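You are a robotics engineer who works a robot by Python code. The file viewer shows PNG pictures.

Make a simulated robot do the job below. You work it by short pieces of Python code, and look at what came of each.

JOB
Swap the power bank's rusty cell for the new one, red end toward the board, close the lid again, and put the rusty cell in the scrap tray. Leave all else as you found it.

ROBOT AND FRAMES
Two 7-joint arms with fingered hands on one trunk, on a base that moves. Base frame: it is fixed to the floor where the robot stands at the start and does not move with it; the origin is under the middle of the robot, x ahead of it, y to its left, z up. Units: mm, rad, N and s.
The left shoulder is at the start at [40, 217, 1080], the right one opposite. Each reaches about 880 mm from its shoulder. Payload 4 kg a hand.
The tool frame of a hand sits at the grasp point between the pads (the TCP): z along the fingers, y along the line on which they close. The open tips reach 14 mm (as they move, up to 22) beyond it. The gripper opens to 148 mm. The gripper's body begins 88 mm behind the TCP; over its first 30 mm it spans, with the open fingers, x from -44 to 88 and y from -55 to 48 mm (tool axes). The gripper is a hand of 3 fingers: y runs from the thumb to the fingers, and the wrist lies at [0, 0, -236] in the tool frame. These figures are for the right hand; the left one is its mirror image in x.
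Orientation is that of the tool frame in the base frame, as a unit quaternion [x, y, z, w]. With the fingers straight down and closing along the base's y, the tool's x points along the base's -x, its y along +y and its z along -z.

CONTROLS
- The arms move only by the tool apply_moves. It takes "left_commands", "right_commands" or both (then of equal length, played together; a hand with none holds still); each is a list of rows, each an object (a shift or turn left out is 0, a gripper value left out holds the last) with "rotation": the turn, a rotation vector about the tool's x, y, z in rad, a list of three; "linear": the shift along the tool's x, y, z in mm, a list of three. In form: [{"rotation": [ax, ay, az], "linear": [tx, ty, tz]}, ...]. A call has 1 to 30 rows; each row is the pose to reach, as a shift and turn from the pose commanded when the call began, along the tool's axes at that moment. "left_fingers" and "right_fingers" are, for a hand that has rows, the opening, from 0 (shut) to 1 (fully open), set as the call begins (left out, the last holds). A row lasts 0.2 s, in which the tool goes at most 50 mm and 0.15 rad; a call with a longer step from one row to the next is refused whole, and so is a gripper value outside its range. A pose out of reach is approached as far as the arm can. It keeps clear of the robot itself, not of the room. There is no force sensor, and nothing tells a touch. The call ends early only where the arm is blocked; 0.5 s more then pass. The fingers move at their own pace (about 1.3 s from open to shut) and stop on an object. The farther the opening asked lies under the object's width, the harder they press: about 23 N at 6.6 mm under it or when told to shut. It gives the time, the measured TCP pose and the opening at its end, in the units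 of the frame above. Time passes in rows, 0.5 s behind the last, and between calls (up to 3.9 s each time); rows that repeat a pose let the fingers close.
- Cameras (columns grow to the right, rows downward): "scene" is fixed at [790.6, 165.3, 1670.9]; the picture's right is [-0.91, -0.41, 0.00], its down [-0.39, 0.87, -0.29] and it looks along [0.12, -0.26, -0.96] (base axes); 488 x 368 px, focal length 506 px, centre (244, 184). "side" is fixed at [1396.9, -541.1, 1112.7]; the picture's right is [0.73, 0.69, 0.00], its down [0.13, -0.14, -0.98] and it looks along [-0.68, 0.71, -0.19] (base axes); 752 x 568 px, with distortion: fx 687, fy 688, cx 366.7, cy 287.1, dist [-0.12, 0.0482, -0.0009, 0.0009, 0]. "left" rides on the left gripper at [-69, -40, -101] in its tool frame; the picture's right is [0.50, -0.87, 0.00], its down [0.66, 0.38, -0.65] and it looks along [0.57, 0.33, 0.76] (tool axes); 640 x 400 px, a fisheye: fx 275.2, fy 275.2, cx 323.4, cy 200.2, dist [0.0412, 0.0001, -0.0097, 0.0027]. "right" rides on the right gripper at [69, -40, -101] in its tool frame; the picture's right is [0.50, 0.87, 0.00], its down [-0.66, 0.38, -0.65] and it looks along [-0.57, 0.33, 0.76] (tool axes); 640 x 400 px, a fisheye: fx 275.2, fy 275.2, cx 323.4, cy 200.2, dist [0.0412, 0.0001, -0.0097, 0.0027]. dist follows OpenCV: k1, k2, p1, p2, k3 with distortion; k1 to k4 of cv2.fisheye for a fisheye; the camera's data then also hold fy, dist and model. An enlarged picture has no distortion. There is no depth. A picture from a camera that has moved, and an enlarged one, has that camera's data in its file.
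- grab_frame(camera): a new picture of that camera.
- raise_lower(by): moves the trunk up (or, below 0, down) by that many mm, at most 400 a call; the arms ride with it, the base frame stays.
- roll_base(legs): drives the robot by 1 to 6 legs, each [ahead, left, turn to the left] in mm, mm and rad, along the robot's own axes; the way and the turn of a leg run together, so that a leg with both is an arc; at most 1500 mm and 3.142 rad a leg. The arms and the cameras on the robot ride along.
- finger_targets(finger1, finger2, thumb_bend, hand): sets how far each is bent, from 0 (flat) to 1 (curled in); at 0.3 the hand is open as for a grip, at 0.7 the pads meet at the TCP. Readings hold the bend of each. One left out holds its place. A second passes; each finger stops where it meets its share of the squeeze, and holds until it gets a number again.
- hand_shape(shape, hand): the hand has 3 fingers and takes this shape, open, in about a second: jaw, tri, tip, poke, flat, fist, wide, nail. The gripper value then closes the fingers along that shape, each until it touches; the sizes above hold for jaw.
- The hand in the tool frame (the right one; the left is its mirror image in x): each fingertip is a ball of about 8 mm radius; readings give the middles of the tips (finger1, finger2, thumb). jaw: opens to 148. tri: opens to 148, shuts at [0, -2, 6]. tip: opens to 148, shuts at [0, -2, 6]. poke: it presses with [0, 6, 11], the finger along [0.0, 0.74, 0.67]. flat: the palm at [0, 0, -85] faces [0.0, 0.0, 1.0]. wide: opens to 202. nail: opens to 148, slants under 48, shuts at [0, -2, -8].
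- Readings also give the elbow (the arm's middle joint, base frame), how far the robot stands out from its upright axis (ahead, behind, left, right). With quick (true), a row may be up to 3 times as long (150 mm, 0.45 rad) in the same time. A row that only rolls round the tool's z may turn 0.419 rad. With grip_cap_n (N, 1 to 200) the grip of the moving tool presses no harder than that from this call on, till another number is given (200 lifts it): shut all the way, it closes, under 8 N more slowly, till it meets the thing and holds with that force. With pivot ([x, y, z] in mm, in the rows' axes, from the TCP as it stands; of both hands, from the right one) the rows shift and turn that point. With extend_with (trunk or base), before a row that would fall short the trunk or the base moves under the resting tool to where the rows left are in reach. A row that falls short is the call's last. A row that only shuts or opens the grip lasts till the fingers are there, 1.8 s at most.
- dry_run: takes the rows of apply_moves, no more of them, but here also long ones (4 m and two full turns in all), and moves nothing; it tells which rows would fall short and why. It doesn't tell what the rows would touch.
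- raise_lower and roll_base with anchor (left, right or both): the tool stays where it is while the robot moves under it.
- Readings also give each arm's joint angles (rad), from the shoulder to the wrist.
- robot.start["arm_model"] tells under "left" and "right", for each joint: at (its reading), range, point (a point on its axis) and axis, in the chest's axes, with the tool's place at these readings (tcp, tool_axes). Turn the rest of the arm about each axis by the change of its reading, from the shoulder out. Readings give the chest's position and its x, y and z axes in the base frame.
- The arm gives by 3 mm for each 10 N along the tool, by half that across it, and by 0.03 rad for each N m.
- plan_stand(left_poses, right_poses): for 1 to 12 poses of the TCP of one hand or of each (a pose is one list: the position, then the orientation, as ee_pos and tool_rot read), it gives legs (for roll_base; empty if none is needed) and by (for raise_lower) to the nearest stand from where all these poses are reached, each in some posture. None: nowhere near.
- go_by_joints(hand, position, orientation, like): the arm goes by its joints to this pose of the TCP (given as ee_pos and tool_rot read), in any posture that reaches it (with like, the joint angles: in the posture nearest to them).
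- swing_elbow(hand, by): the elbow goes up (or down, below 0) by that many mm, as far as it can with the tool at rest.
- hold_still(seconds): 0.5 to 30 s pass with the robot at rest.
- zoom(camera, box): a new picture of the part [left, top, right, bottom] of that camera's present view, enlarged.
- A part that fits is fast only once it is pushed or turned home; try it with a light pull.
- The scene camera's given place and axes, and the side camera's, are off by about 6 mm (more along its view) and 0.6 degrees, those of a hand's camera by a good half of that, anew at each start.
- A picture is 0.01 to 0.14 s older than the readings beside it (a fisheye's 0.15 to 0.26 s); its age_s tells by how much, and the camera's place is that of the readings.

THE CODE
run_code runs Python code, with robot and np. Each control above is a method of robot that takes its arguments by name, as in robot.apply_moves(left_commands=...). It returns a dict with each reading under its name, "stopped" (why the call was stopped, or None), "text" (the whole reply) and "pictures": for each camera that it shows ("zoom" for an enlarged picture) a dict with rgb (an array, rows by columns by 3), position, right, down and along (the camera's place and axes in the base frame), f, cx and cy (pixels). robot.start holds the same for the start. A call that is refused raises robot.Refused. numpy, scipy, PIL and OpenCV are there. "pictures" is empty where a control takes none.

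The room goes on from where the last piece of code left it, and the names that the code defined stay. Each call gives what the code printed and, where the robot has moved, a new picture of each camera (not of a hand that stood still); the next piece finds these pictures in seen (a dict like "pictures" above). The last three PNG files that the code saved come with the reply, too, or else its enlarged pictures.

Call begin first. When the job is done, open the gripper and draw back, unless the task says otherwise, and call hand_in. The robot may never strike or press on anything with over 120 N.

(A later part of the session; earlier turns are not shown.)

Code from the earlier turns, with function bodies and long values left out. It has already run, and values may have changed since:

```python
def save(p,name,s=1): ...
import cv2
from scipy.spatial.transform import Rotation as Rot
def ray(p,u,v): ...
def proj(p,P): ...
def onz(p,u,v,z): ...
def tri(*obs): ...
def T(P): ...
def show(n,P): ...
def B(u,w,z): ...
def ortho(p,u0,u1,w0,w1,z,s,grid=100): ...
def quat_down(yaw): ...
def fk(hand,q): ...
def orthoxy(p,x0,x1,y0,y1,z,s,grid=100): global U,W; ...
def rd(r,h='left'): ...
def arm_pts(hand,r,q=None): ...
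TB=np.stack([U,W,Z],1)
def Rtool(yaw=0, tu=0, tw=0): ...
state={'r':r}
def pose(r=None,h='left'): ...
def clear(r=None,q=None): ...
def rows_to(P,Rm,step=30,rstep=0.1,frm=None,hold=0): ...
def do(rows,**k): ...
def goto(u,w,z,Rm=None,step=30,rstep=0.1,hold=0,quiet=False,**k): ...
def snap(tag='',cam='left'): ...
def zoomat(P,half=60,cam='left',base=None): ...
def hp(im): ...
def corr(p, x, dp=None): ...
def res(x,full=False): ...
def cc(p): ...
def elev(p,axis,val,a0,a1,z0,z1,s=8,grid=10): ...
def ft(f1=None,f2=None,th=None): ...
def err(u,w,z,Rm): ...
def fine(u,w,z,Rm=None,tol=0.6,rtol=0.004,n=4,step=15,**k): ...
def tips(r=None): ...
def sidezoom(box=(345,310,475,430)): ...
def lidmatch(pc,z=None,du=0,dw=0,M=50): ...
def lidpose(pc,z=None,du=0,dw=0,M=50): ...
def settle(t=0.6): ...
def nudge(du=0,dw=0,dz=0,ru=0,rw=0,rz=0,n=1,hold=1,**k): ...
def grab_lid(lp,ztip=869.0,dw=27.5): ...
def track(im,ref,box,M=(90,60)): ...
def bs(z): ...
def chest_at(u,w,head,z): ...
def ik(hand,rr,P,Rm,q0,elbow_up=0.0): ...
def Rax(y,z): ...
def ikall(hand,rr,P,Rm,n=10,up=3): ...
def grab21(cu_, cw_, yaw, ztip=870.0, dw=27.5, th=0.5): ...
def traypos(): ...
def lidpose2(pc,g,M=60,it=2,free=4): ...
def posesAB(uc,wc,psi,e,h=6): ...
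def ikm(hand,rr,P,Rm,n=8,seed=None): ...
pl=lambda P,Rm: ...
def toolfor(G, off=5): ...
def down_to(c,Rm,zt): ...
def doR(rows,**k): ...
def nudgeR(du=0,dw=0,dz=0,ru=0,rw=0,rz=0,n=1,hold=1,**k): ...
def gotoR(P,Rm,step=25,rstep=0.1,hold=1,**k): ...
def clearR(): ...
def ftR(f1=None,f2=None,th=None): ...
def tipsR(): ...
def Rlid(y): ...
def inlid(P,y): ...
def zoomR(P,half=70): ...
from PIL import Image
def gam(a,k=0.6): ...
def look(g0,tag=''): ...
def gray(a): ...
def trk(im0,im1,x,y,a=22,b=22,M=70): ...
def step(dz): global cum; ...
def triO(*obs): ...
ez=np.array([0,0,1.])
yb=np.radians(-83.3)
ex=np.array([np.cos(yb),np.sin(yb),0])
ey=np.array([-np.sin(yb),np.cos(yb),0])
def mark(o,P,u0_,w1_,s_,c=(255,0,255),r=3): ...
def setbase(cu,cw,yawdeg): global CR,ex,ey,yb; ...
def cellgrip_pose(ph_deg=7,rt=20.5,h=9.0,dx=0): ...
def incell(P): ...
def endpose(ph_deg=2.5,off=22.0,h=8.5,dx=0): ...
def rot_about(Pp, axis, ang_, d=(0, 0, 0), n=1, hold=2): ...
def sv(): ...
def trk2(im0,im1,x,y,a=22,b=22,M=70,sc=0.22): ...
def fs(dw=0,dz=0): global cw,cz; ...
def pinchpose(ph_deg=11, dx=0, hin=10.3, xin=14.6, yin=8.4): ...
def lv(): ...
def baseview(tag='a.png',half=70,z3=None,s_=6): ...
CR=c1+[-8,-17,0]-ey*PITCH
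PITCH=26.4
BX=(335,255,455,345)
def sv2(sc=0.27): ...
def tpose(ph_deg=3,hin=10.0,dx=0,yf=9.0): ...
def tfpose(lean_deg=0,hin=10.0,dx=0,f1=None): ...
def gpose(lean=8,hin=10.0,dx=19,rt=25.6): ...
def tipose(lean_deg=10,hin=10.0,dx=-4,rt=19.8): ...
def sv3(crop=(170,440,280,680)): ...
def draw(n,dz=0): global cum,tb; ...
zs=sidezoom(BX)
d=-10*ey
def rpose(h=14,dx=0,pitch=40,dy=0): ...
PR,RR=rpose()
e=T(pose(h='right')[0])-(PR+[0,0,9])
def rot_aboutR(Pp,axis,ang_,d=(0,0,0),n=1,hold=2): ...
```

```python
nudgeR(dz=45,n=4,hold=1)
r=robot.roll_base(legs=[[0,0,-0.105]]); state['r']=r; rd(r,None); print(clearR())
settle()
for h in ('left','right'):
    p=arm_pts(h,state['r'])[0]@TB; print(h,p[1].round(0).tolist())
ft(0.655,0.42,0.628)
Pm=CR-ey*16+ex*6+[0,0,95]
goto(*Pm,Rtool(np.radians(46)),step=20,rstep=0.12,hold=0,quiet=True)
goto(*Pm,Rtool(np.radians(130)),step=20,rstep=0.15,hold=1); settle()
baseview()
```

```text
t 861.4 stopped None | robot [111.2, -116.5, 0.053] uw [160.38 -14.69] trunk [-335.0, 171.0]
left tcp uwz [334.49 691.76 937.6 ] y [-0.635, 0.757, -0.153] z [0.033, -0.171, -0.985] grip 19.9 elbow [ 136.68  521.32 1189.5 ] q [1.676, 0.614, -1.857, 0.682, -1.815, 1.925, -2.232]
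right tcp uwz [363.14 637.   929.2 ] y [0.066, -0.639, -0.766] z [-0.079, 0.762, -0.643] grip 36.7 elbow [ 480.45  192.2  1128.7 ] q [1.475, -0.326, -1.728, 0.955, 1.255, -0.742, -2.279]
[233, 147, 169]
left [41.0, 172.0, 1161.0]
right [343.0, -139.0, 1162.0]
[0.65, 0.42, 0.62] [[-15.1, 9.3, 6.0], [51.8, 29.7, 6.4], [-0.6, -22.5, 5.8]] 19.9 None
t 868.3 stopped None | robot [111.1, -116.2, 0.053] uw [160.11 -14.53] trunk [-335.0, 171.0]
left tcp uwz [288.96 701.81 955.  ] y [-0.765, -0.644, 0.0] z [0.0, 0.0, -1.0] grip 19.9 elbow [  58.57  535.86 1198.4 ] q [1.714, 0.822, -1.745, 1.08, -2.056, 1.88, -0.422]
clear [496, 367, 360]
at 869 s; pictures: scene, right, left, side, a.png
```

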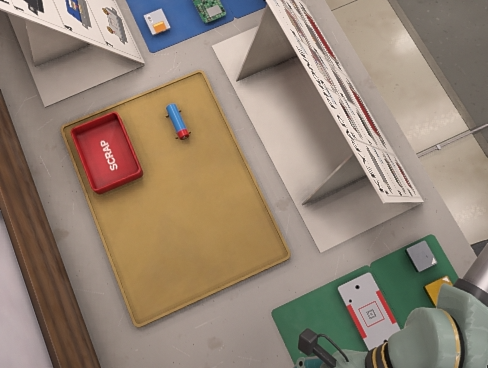

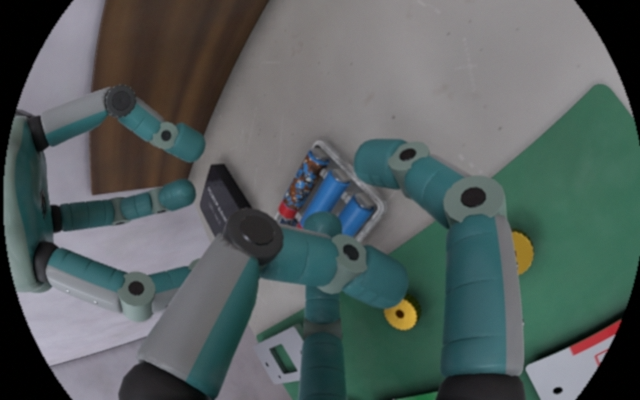

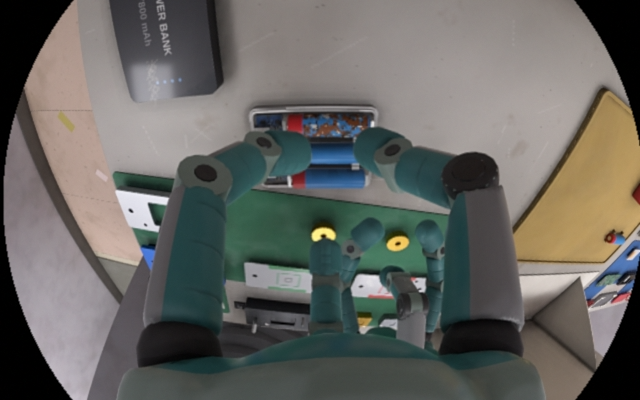

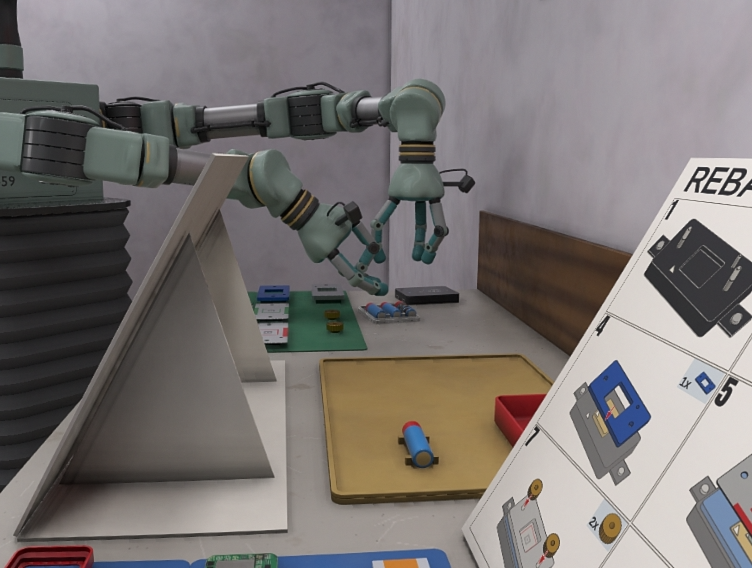

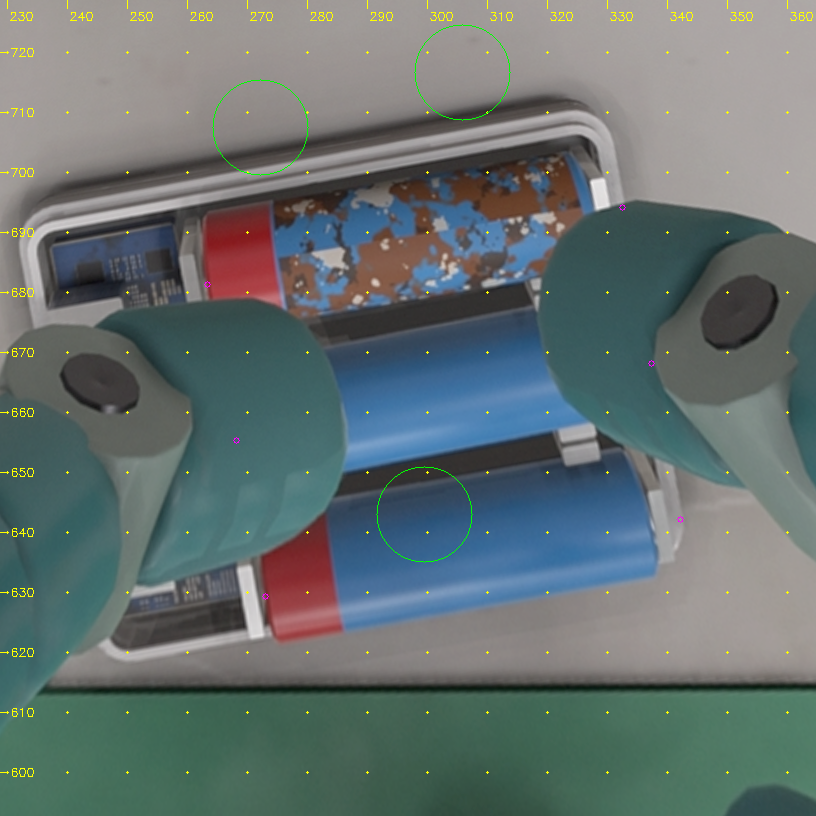

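```python
from PIL import Image
p=robot.grab_frame(camera='scene')['pictures']['scene']; Image.fromarray(p['rgb']).resize((976,736)).save('a.png')
p=robot.grab_frame(camera='side')['pictures']['side']; Image.fromarray(p['rgb']).save('b.png')
p=robot.grab_frame(camera='left')['pictures']['left']; Image.fromarray(p['rgb']).save('c.png')
```

```text
at 869 s; pictures: a.png, b.png, c.png
```

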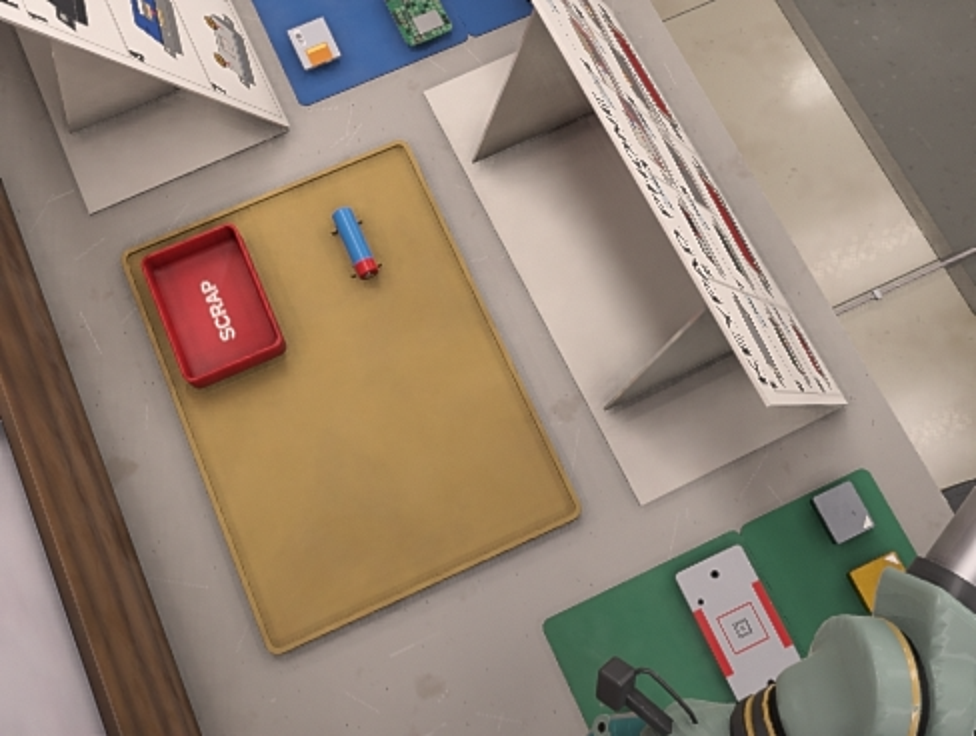

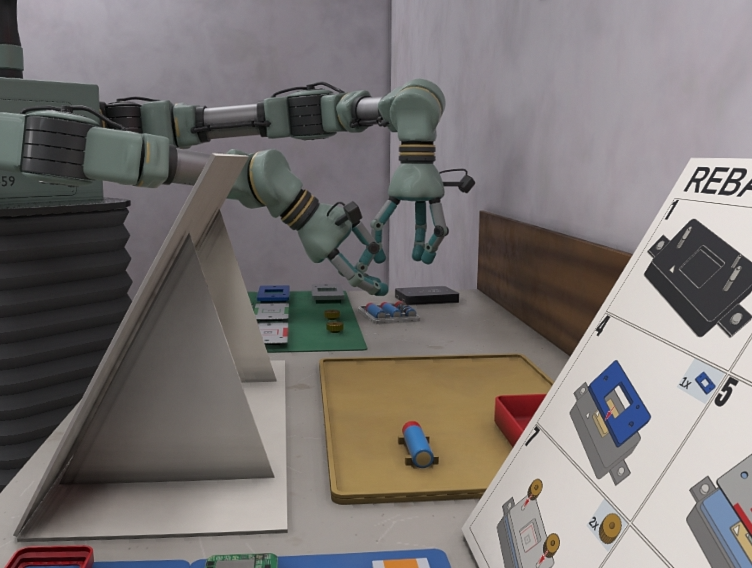

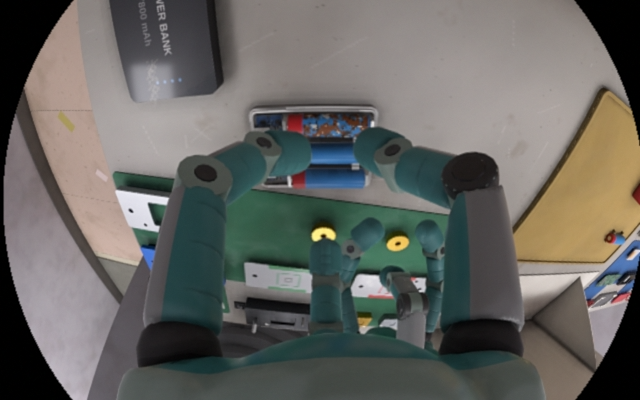

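```python
ft(0.45,0.45,0.45)
setbase(294.5,688,-169.5)
z3=baseview()
z4=cc(zoomat(B(*(CR+ey*20+[0,0,3])),50))
Image.fromarray(gam(z4['rgb'],0.8)).save('b.png')
zs=sidezoom((350,280,470,340)); Image.fromarray(gam(zs['rgb'],0.8)).save('c.png')
```

```text
[0.46, 0.45, 0.45] [[-46.1, 25.9, 6.4], [46.7, 26.6, 6.2], [-0.5, -54.2, 6.4]] 78.1 None
at 870 s; pictures: scene, left, side, a.png, b.png, c.png
```

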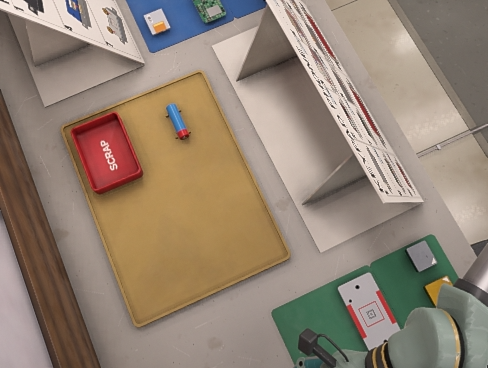

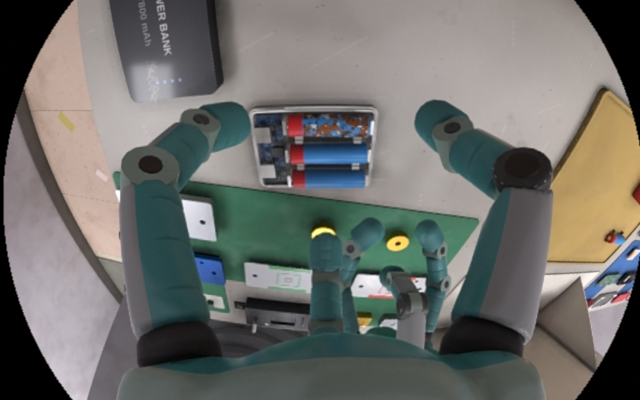

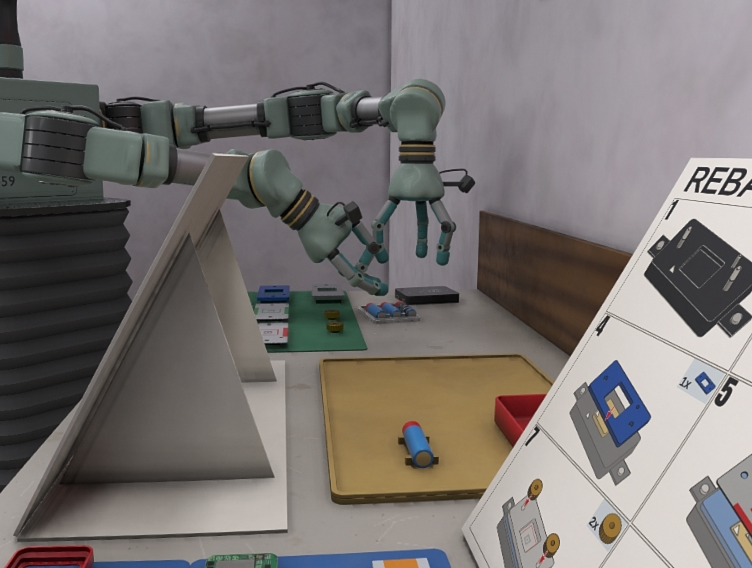

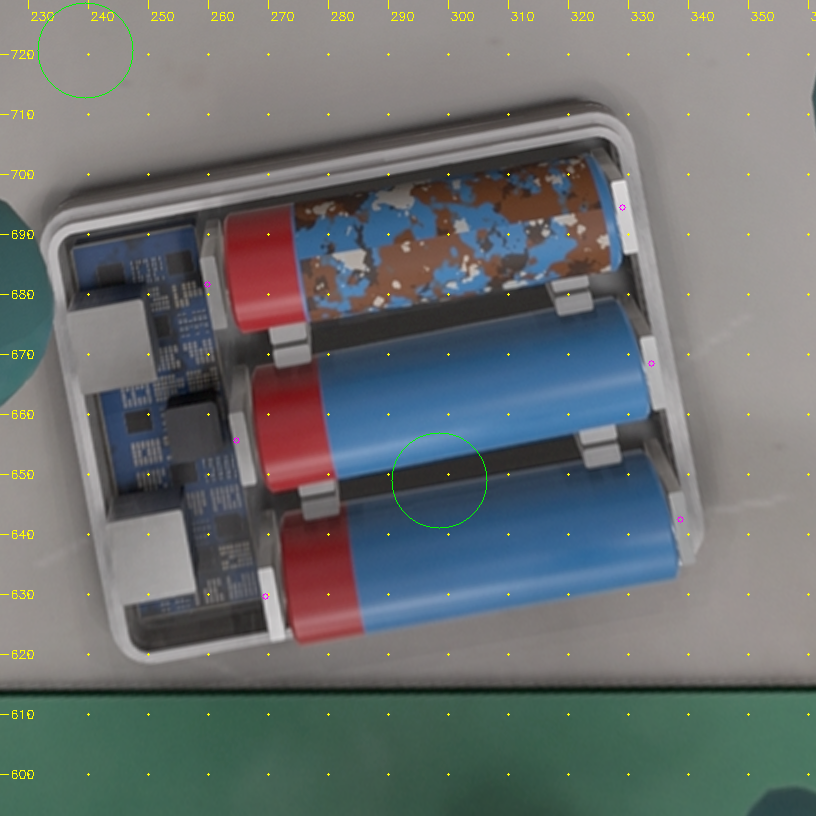

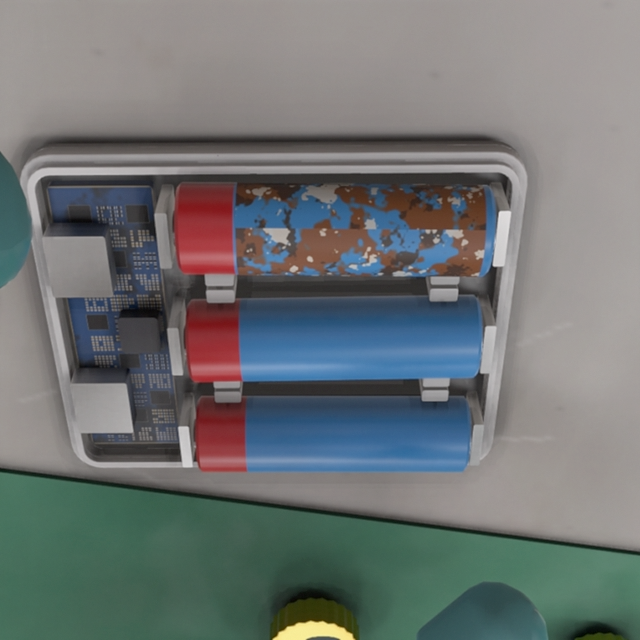

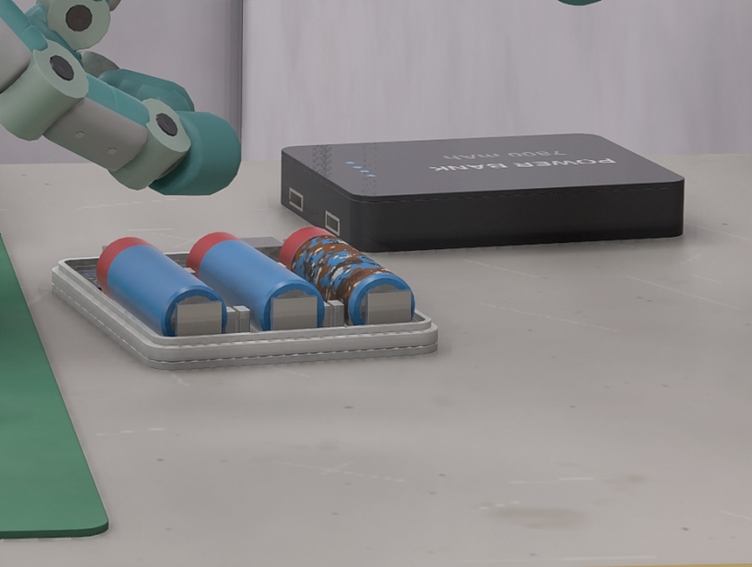

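```python
setbase(295.2,686.7,-169.4)
ft(0.71,0.71,0.30)
def epose(h=11.2,dx=0,dy=0,skew=4.0,f2=(7.5,4.3,6)):
    Rr=TB.T@Rtool(yb+np.radians(270-skew))
    return CR+ex*(40.25+dx)+ey*dy+ez*h-Rr@np.array(f2), TB@Rr
for sk in (4,-4):
    P_,R_=epose(h=45,skew=sk); tp=(np.array(state['r']['left_fingertips'])@(TB.T@R_).T+P_); print(sk,P_,incell(tp).tolist())
print(state['r']['left_joints'] if 'left_joints' in state['r'] else list(state['r'].keys()))
```

```text
[0.63, 0.61, 0.34] [[-15.8, 8.9, 7.6], [18.4, 10.7, 9.3], [0.5, -75.1, 8.2]] 71.0 None
4 [259.05 687.24 912.  ] [[43.2, -23.6, 43.4], [47.4, 10.4, 41.7], [-39.4, -1.4, 42.8]]
-4 [257.91 687.64 912.  ] [[46.5, -22.9, 43.4], [45.9, 11.3, 41.7], [-38.5, -12.5, 42.8]]
['stopped', 'text', 'time_s', 'left_ee_pos', 'left_tool_rot', 'left_grip_width', 'left_shape', 'left_bend', 'left_fingertips', 'left_joint angles', 'left_elbow', 'right_ee_pos', 'right_tool_rot', 'right_grip_width', 'right_shape', 'right_bend', 'right_fingertips', 'right_joint angles', 'right_elbow', 'trunk travel left (down, up)', 'robot x, y, heading', 'stands out', 'chest position', 'chest axes', 'pictures']
at 872 s; pictures: scene, left, side
```

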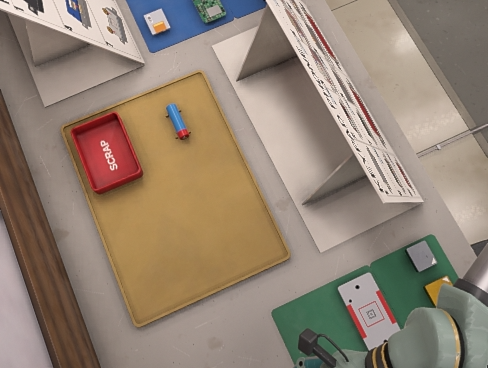

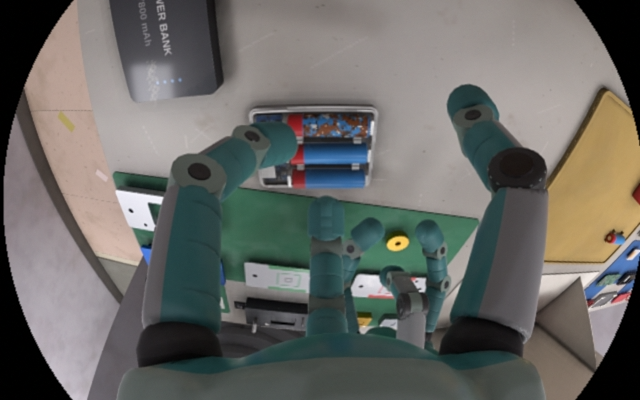

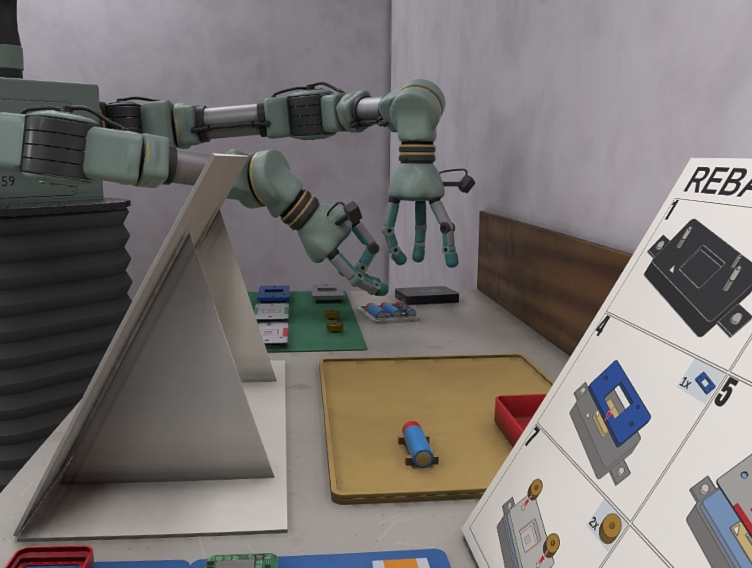

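```python
r=settle(1.0); print(r['left_bend'],r['left_fingertips'])
P_,R_=epose(h=65,skew=4)
goto(*P_,R_,step=20,hold=2)
r=state['r']; print(r['left_bend'],r['left_fingertips'],incell(tips()).tolist())
zr=zoomR(B(*(CR+ez*45)),80); Image.fromarray(gam(zr['rgb'],0.8)).save('a.png')
zs=sidezoom((355,225,475,330)); Image.fromarray(gam(zs['rgb'],0.8)).save('b.png')
Image.fromarray(robot.grab_frame(camera='right')['pictures']['right']['rgb']).save('c.png')
```

```text
[0.7, 0.7, 0.31] [[-6.9, 3.9, 5.5], [7.1, 4.5, 5.2], [0.3, -85.6, 4.9]]
t 874.5 stopped None | robot [111.1, -116.2, 0.053] uw [160.11 -14.53] trunk [-335.0, 171.0]
left tcp uwz [257.51 686.44 932.1 ] y [-0.994, -0.111, -0.001] z [0.001, -0.003, -1.0] grip 74.8 elbow [  18.66  530.5  1192.8 ] q [1.709, 0.932, -1.791, 1.26, -2.021, 1.798, -0.906]
clear [526, 376, 373]
[0.7, 0.7, 0.31] [[-7.6, 3.6, 5.4], [7.1, 4.5, 5.2], [0.3, -85.6, 4.9]] [[40.1, -14.5, 65.7], [42.1, 0.1, 65.9], [-48.3, -0.1, 66.3]]
at 874 s; pictures: scene, left, side, a.png, b.png, c.png
```

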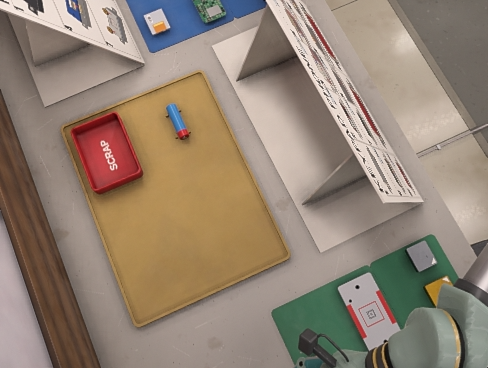

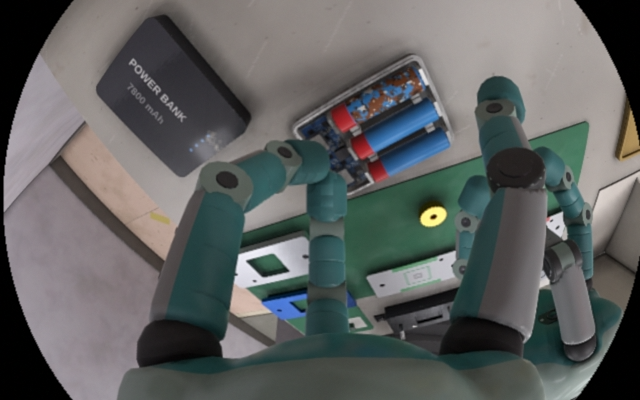

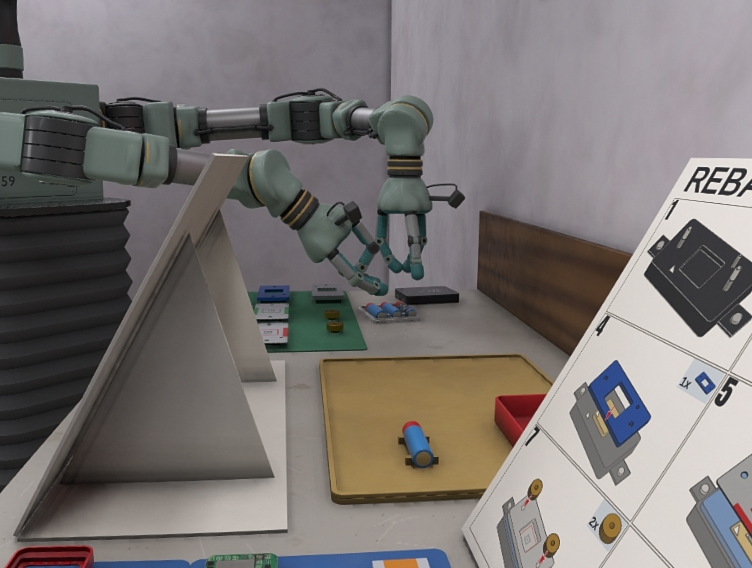

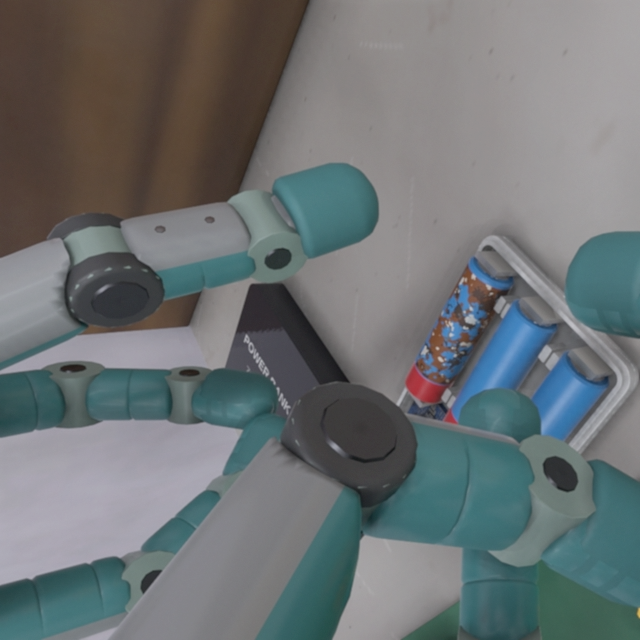

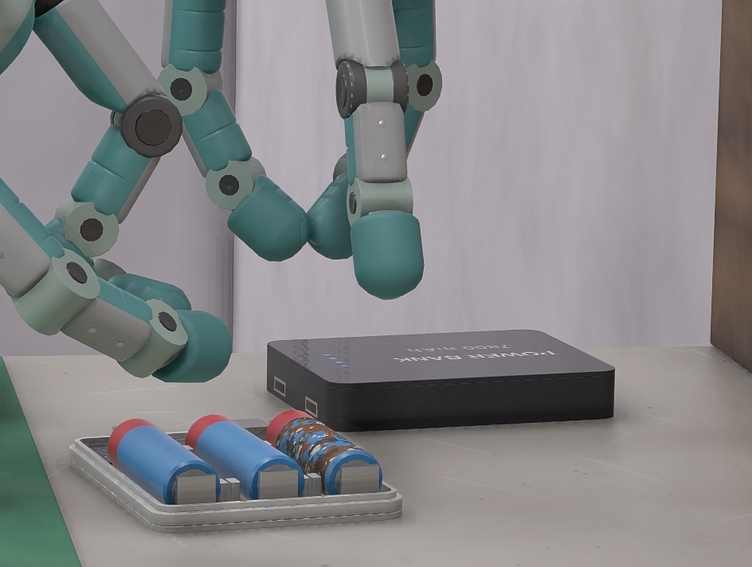

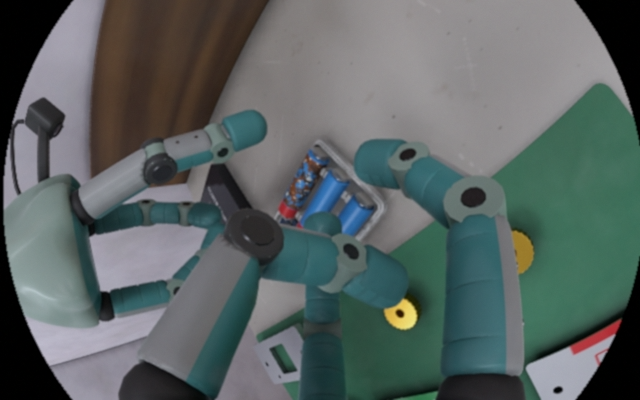

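```python
P_,R_=epose(h=21,skew=4,dx=0.0)
goto(*P_,R_,step=10,hold=2)
def look3(tag=None,hl=60):
    zl=cc(zoomat(B(*(CR+ex*0+ez*8)),hl+25))
    zs=sidezoom((365,270,455,338))
    zr=zoomR(B(*(CR-ex*30+ez*8)),40)
    tp=tips()
    def mk(z):
        im=np.ascontiguousarray(gam(z['rgb'],0.8))
        for P,c in [(p,(0,255,0)) for p in tp]+[(CR+ex*s_*32.5+ez*9.2,(255,0,255)) for s_ in (1,-1)]+[(CR+ex*s_*36.2+ez*4.3+ey*t_*6,(255,255,0)) for s_ in (1,-1) for t_ in (1,-1)]:
            x,y=proj(z,B(*P))[0]; cv2.circle(im,(int(round(x)),int(round(y))),3,c,1)
        return im
    Image.fromarray(mk(zl)).save('a.png'); Image.fromarray(mk(zs)).save('b.png'); Image.fromarray(mk(zr)).save('c.png')
    print(state['r']['left_bend'],state['r']['left_fingertips'],incell(tp).tolist())
    return zl,zs,zr
zl,zs,zr=look3()
```

```text
t 876.1 stopped None | robot [111.1, -116.2, 0.053] uw [160.11 -14.53] trunk [-335.0, 171.0]
left tcp uwz [260.45 688.09 890.6 ] y [-0.993, -0.116, -0.001] z [0.001, -0.003, -1.0] grip 74.8 elbow [  22.16  528.77 1169.1 ] q [1.613, 0.922, -1.77, 1.239, -2.012, 1.703, -0.866]
clear [521, 372, 372]
[0.7, 0.7, 0.31] [[-7.6, 3.6, 5.4], [7.1, 4.5, 5.2], [0.3, -85.6, 4.9]] [[37.0, -15.6, 24.2], [38.9, -1.0, 24.4], [-51.5, -1.5, 24.8]]
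at 876 s; pictures: scene, left, side, a.png, b.png, c.png
```

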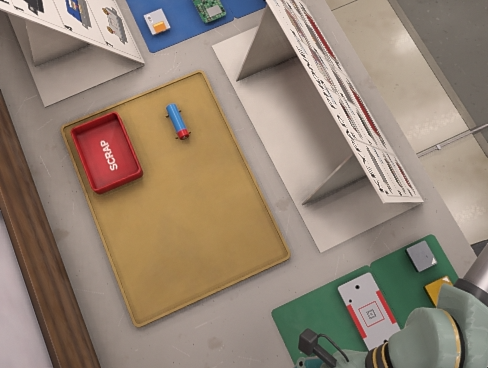

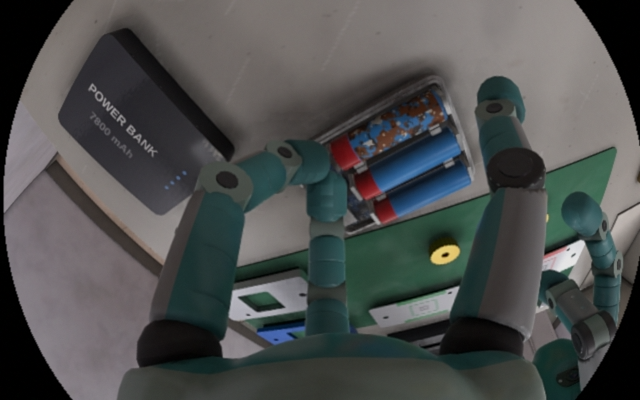

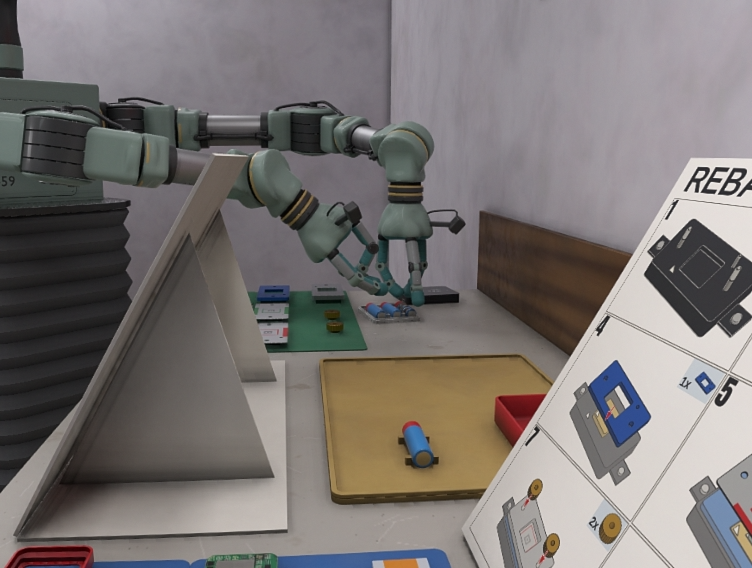

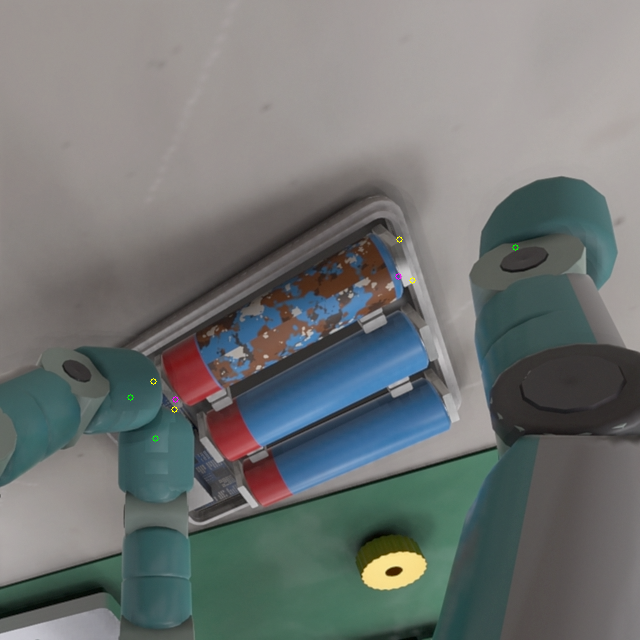

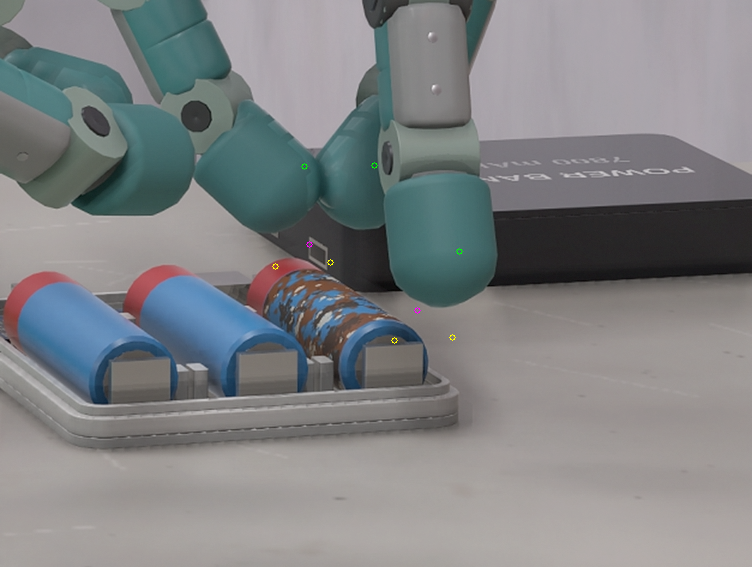

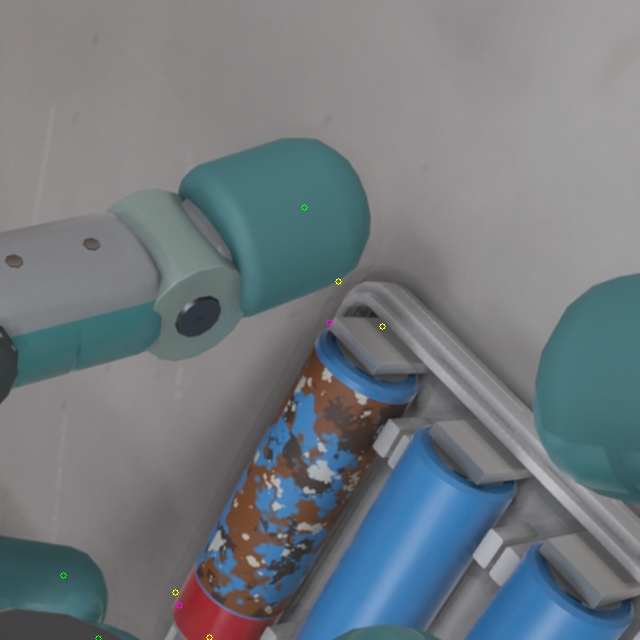

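```python
r=settle(0.6); rd(r); print(r['left_bend'],r['left_fingertips'])
z3=baseview(half=85)
z5=cc(zoomat(B(*(CR-ex*42+ez*10)),40)); im=np.ascontiguousarray(gam(z5['rgb'],0.8))
for P,c in [(p,(0,255,0)) for p in tips()]+[(CR+ex*s_*32.5+ez*9.2,(255,0,255)) for s_ in (1,-1)]+[(CR+ex*s_*36.2+ez*4.3+ey*t_*6,(255,255,0)) for s_ in (1,-1) for t_ in (1,-1)]:
    x,y=proj(z5,B(*P))[0]; cv2.circle(im,(int(round(x)),int(round(y))),3,c,1)
Image.fromarray(im).save('b.png')
```

```text
t 876.7 stopped None | robot [111.1, -116.2, 0.053] uw [160.11 -14.53] trunk [-335.0, 171.0]
left tcp uwz [260.24 688.03 890.4 ] y [-0.993, -0.114, 0.0] z [0.0, -0.004, -1.0] grip 74.8 elbow [  22.16  528.77 1169.1 ] q [1.613, 0.922, -1.77, 1.239, -2.012, 1.703, -0.866]
[0.7, 0.7, 0.31] [[-7.6, 3.6, 5.4], [7.1, 4.5, 5.2], [0.3, -85.6, 4.9]]
at 877 s; pictures: scene, side, a.png, b.png
```

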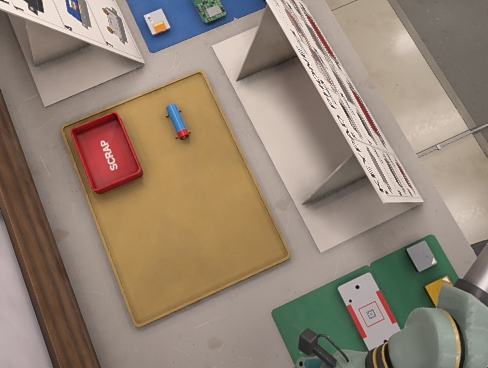

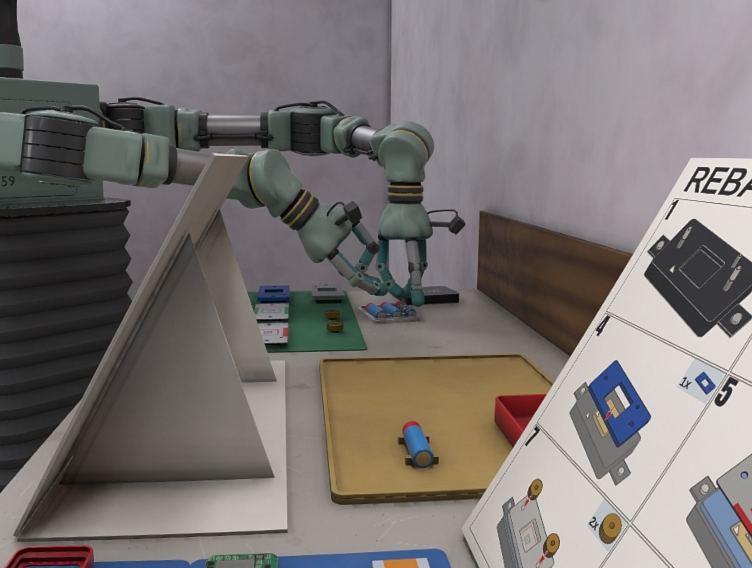

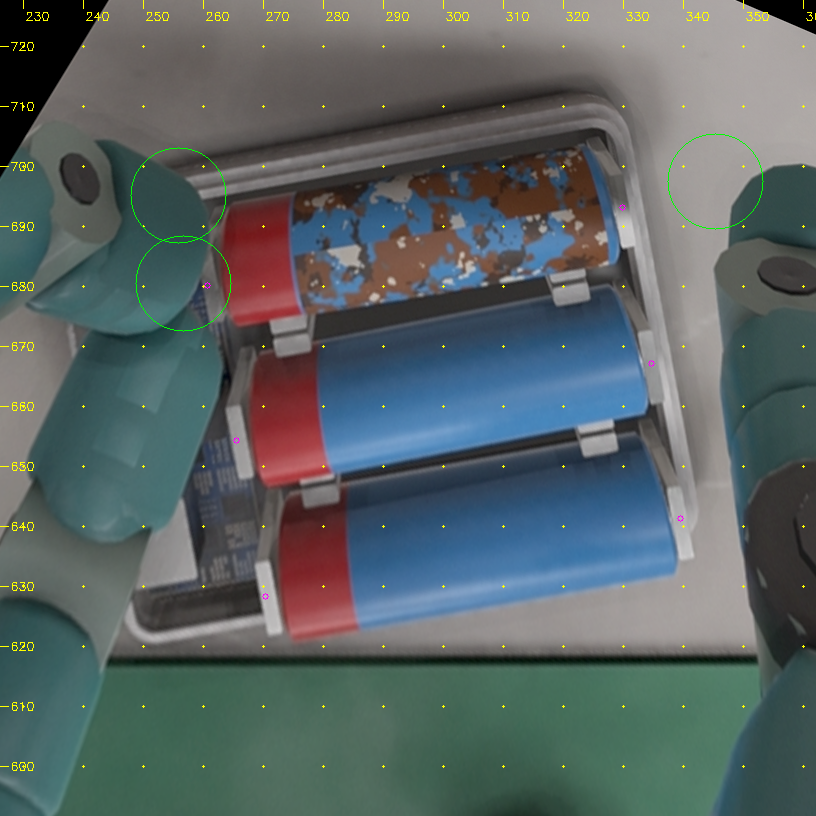

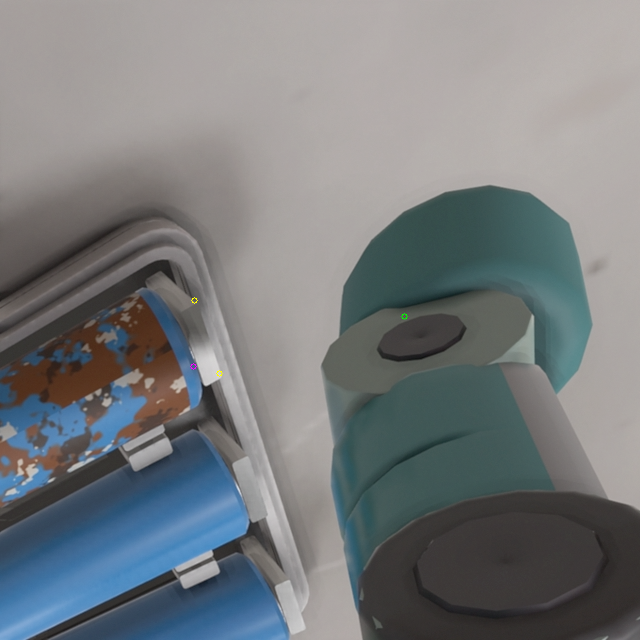

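```python
def nc(dx=0,dy=0,dz=0,**k):
    d=ex*dx+ey*dy; return nudge(d[0],d[1],dz,**k)
def ncR(dx=0,dy=0,dz=0,**k):
    d=ex*dx+ey*dy; return nudgeR(d[0],d[1],dz,**k)
def st():
    r=state['r']; print('  ',r['left_bend'],r['left_fingertips'],incell(tips()).tolist(),'tcp',incell(T(r['left_ee_pos']))[0].tolist())
ft(None,None,0.345); st()
nc(3.3,2.0,-5,n=2,hold=2); st()
SB=(365,270,455,338)
ims=[]
for i in range(4):
    nc(0,0,-2,hold=1); st(); ims.append(gam(sidezoom(SB)['rgb'],0.8)[150:470,200:560])
Image.fromarray(np.vstack([np.hstack(ims[:2]),np.hstack(ims[2:])])).save('a.png')
zr=zoomR(B(*(CR-ex*36+ez*8)),34); Image.fromarray(gam(zr['rgb'],0.8)).save('b.png')
z5=cc(zoomat(B(*(CR-ex*0+ez*8)),100)); Image.fromarray(gam(z5['rgb'],0.8)).save('c.png')
```

```text
[0.7, 0.7, 0.35] [[-7.6, 3.6, 5.4], [7.1, 4.5, 5.2], [-0.7, -79.0, 6.5]] 66.7 None
   [0.7, 0.7, 0.35] [[-7.6, 3.6, 5.4], [7.1, 4.5, 5.2], [-0.7, -79.0, 6.5]] [[37.1, -15.7, 24.1], [39.1, -1.1, 24.3], [-44.8, -3.0, 23.1]] tcp [34.1, -7.9, 29.5]
   [0.7, 0.7, 0.35] [[-7.6, 3.6, 5.4], [7.1, 4.5, 5.2], [-0.7, -79.0, 6.5]] [[41.1, -14.8, 18.9], [43.1, -0.2, 19.1], [-40.8, -1.8, 17.8]] tcp [38.1, -6.9, 24.3]
   [0.7, 0.7, 0.35] [[-7.6, 3.6, 5.4], [7.1, 4.5, 5.2], [-0.7, -79.0, 6.5]] [[41.1, -14.0, 16.9], [43.1, 0.6, 17.1], [-40.7, -1.1, 15.8]] tcp [38.1, -6.2, 22.3]
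   [0.7, 0.7, 0.35] [[-7.6, 3.6, 5.4], [7.1, 4.5, 5.2], [-0.7, -79.0, 6.5]] [[40.8, -14.1, 14.4], [42.8, 0.5, 14.6], [-41.1, -1.3, 13.3]] tcp [37.8, -6.3, 19.8]
   [0.7, 0.7, 0.35] [[-7.6, 3.6, 5.4], [7.1, 4.5, 5.2], [-0.7, -79.0, 6.5]] [[40.5, -13.9, 12.5], [42.5, 0.7, 12.7], [-41.4, -1.2, 11.4]] tcp [37.5, -6.1, 17.9]
   [0.7, 0.7, 0.35] [[-7.6, 3.6, 5.4], [7.1, 4.5, 5.2], [-0.7, -79.0, 6.5]] [[40.1, -14.0, 10.2], [42.0, 0.6, 10.4], [-41.8, -1.2, 9.2]] tcp [37.0, -6.1, 15.6]
at 881 s; pictures: scene, left, side, a.png, b.png, c.png
```

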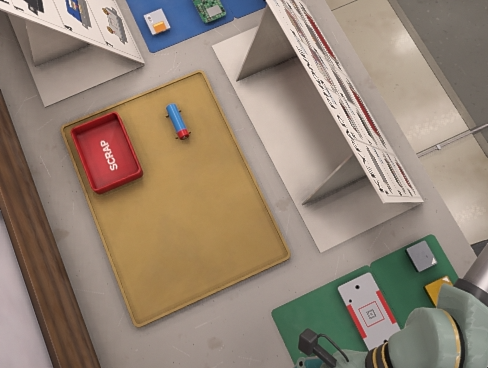

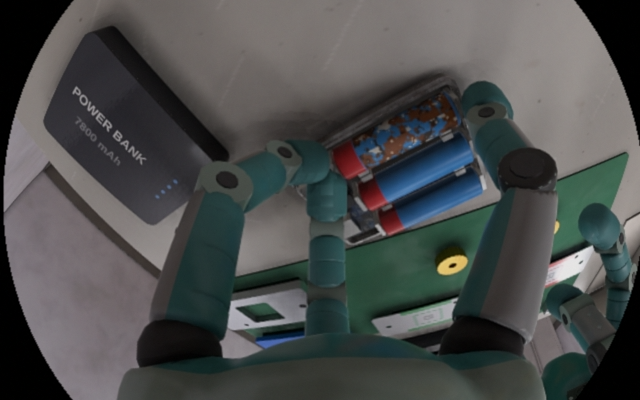

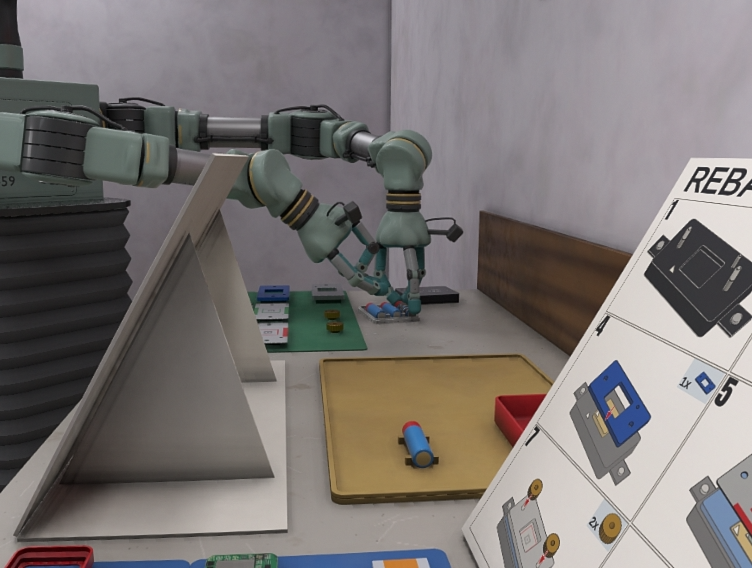

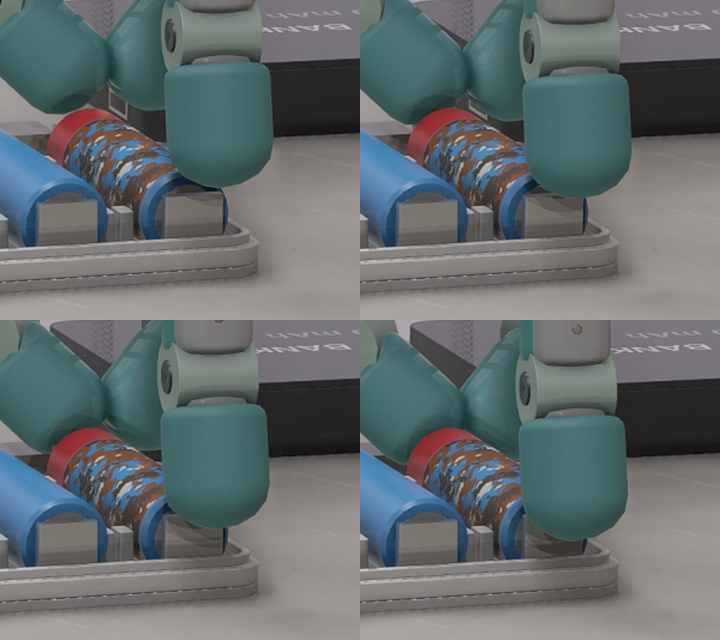

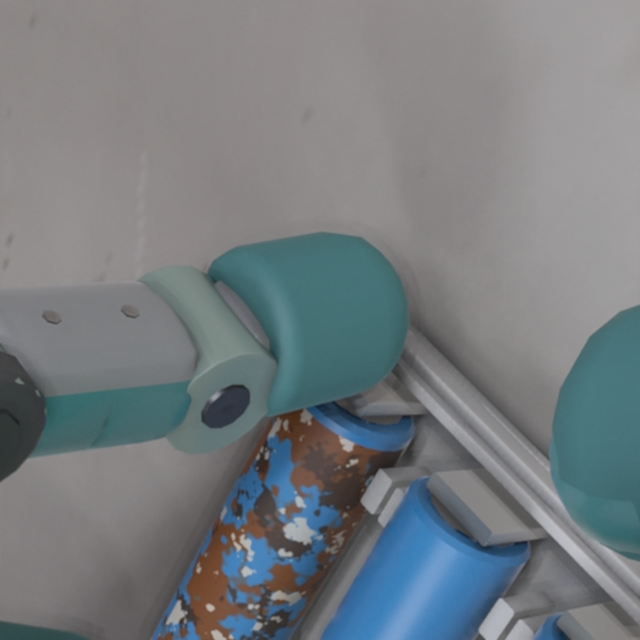

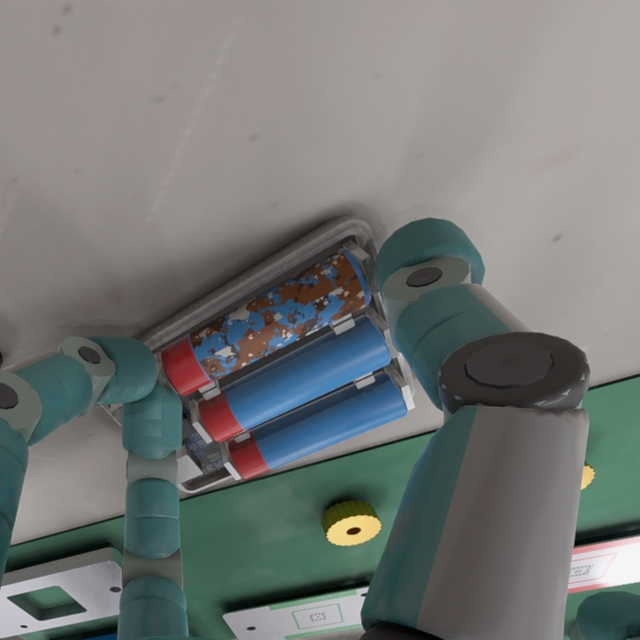

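```python
nc(0,0.8,1.8,hold=1); st()
def ends():
    a=cc(zoomat(B(*(CR-ex*36+ez*8)),34)); b=cc(zoomat(B(*(CR+ex*36+ez*8)),34)); c=sidezoom(SB)
    return np.hstack([cv2.resize(gam(b['rgb'],0.7),(340,340)),cv2.resize(gam(a['rgb'],0.7),(340,340)),gam(c['rgb'],0.8)[130:470,200:560]])
ims=[]
for tb in (0.365,0.385,0.405):
    r=robot.finger_targets(hand='left',thumb_bend=tb); state['r']=r; st(); ims.append(ends())
Image.fromarray(np.vstack(ims)).save('a.png')
```

```text
[0.7, 0.7, 0.35] [[-7.6, 3.6, 5.4], [7.1, 4.5, 5.2], [-0.7, -79.0, 6.5]] [[40.7, -12.0, 11.9], [42.6, 2.6, 12.1], [-41.3, 0.6, 10.8]] tcp [37.6, -4.2, 17.3]
   [0.7, 0.7, 0.37] [[-6.8, 4.1, 5.2], [7.1, 4.5, 5.2], [-0.2, -75.0, 5.7]] [[41.0, -11.0, 11.9], [42.4, 2.8, 11.9], [-37.5, 1.2, 11.5]] tcp [37.4, -4.0, 17.1]
   [0.7, 0.71, 0.4] [[-7.4, 3.8, 4.9], [5.8, 2.2, 4.5], [0.0, -73.8, 3.8]] [[41.1, -11.4, 12.5], [40.4, 1.9, 12.9], [-35.8, 1.5, 13.6]] tcp [37.8, -3.7, 17.4]
   [0.7, 0.7, 0.45] [[-7.5, 4.7, 5.7], [7.3, 3.9, 5.4], [0.1, -65.3, 6.5]] [[38.3, -13.2, 15.6], [38.6, 1.6, 15.8], [-31.0, -0.5, 15.9]] tcp [34.2, -5.4, 21.3]
at 886 s; pictures: scene, left, side, a.png
```

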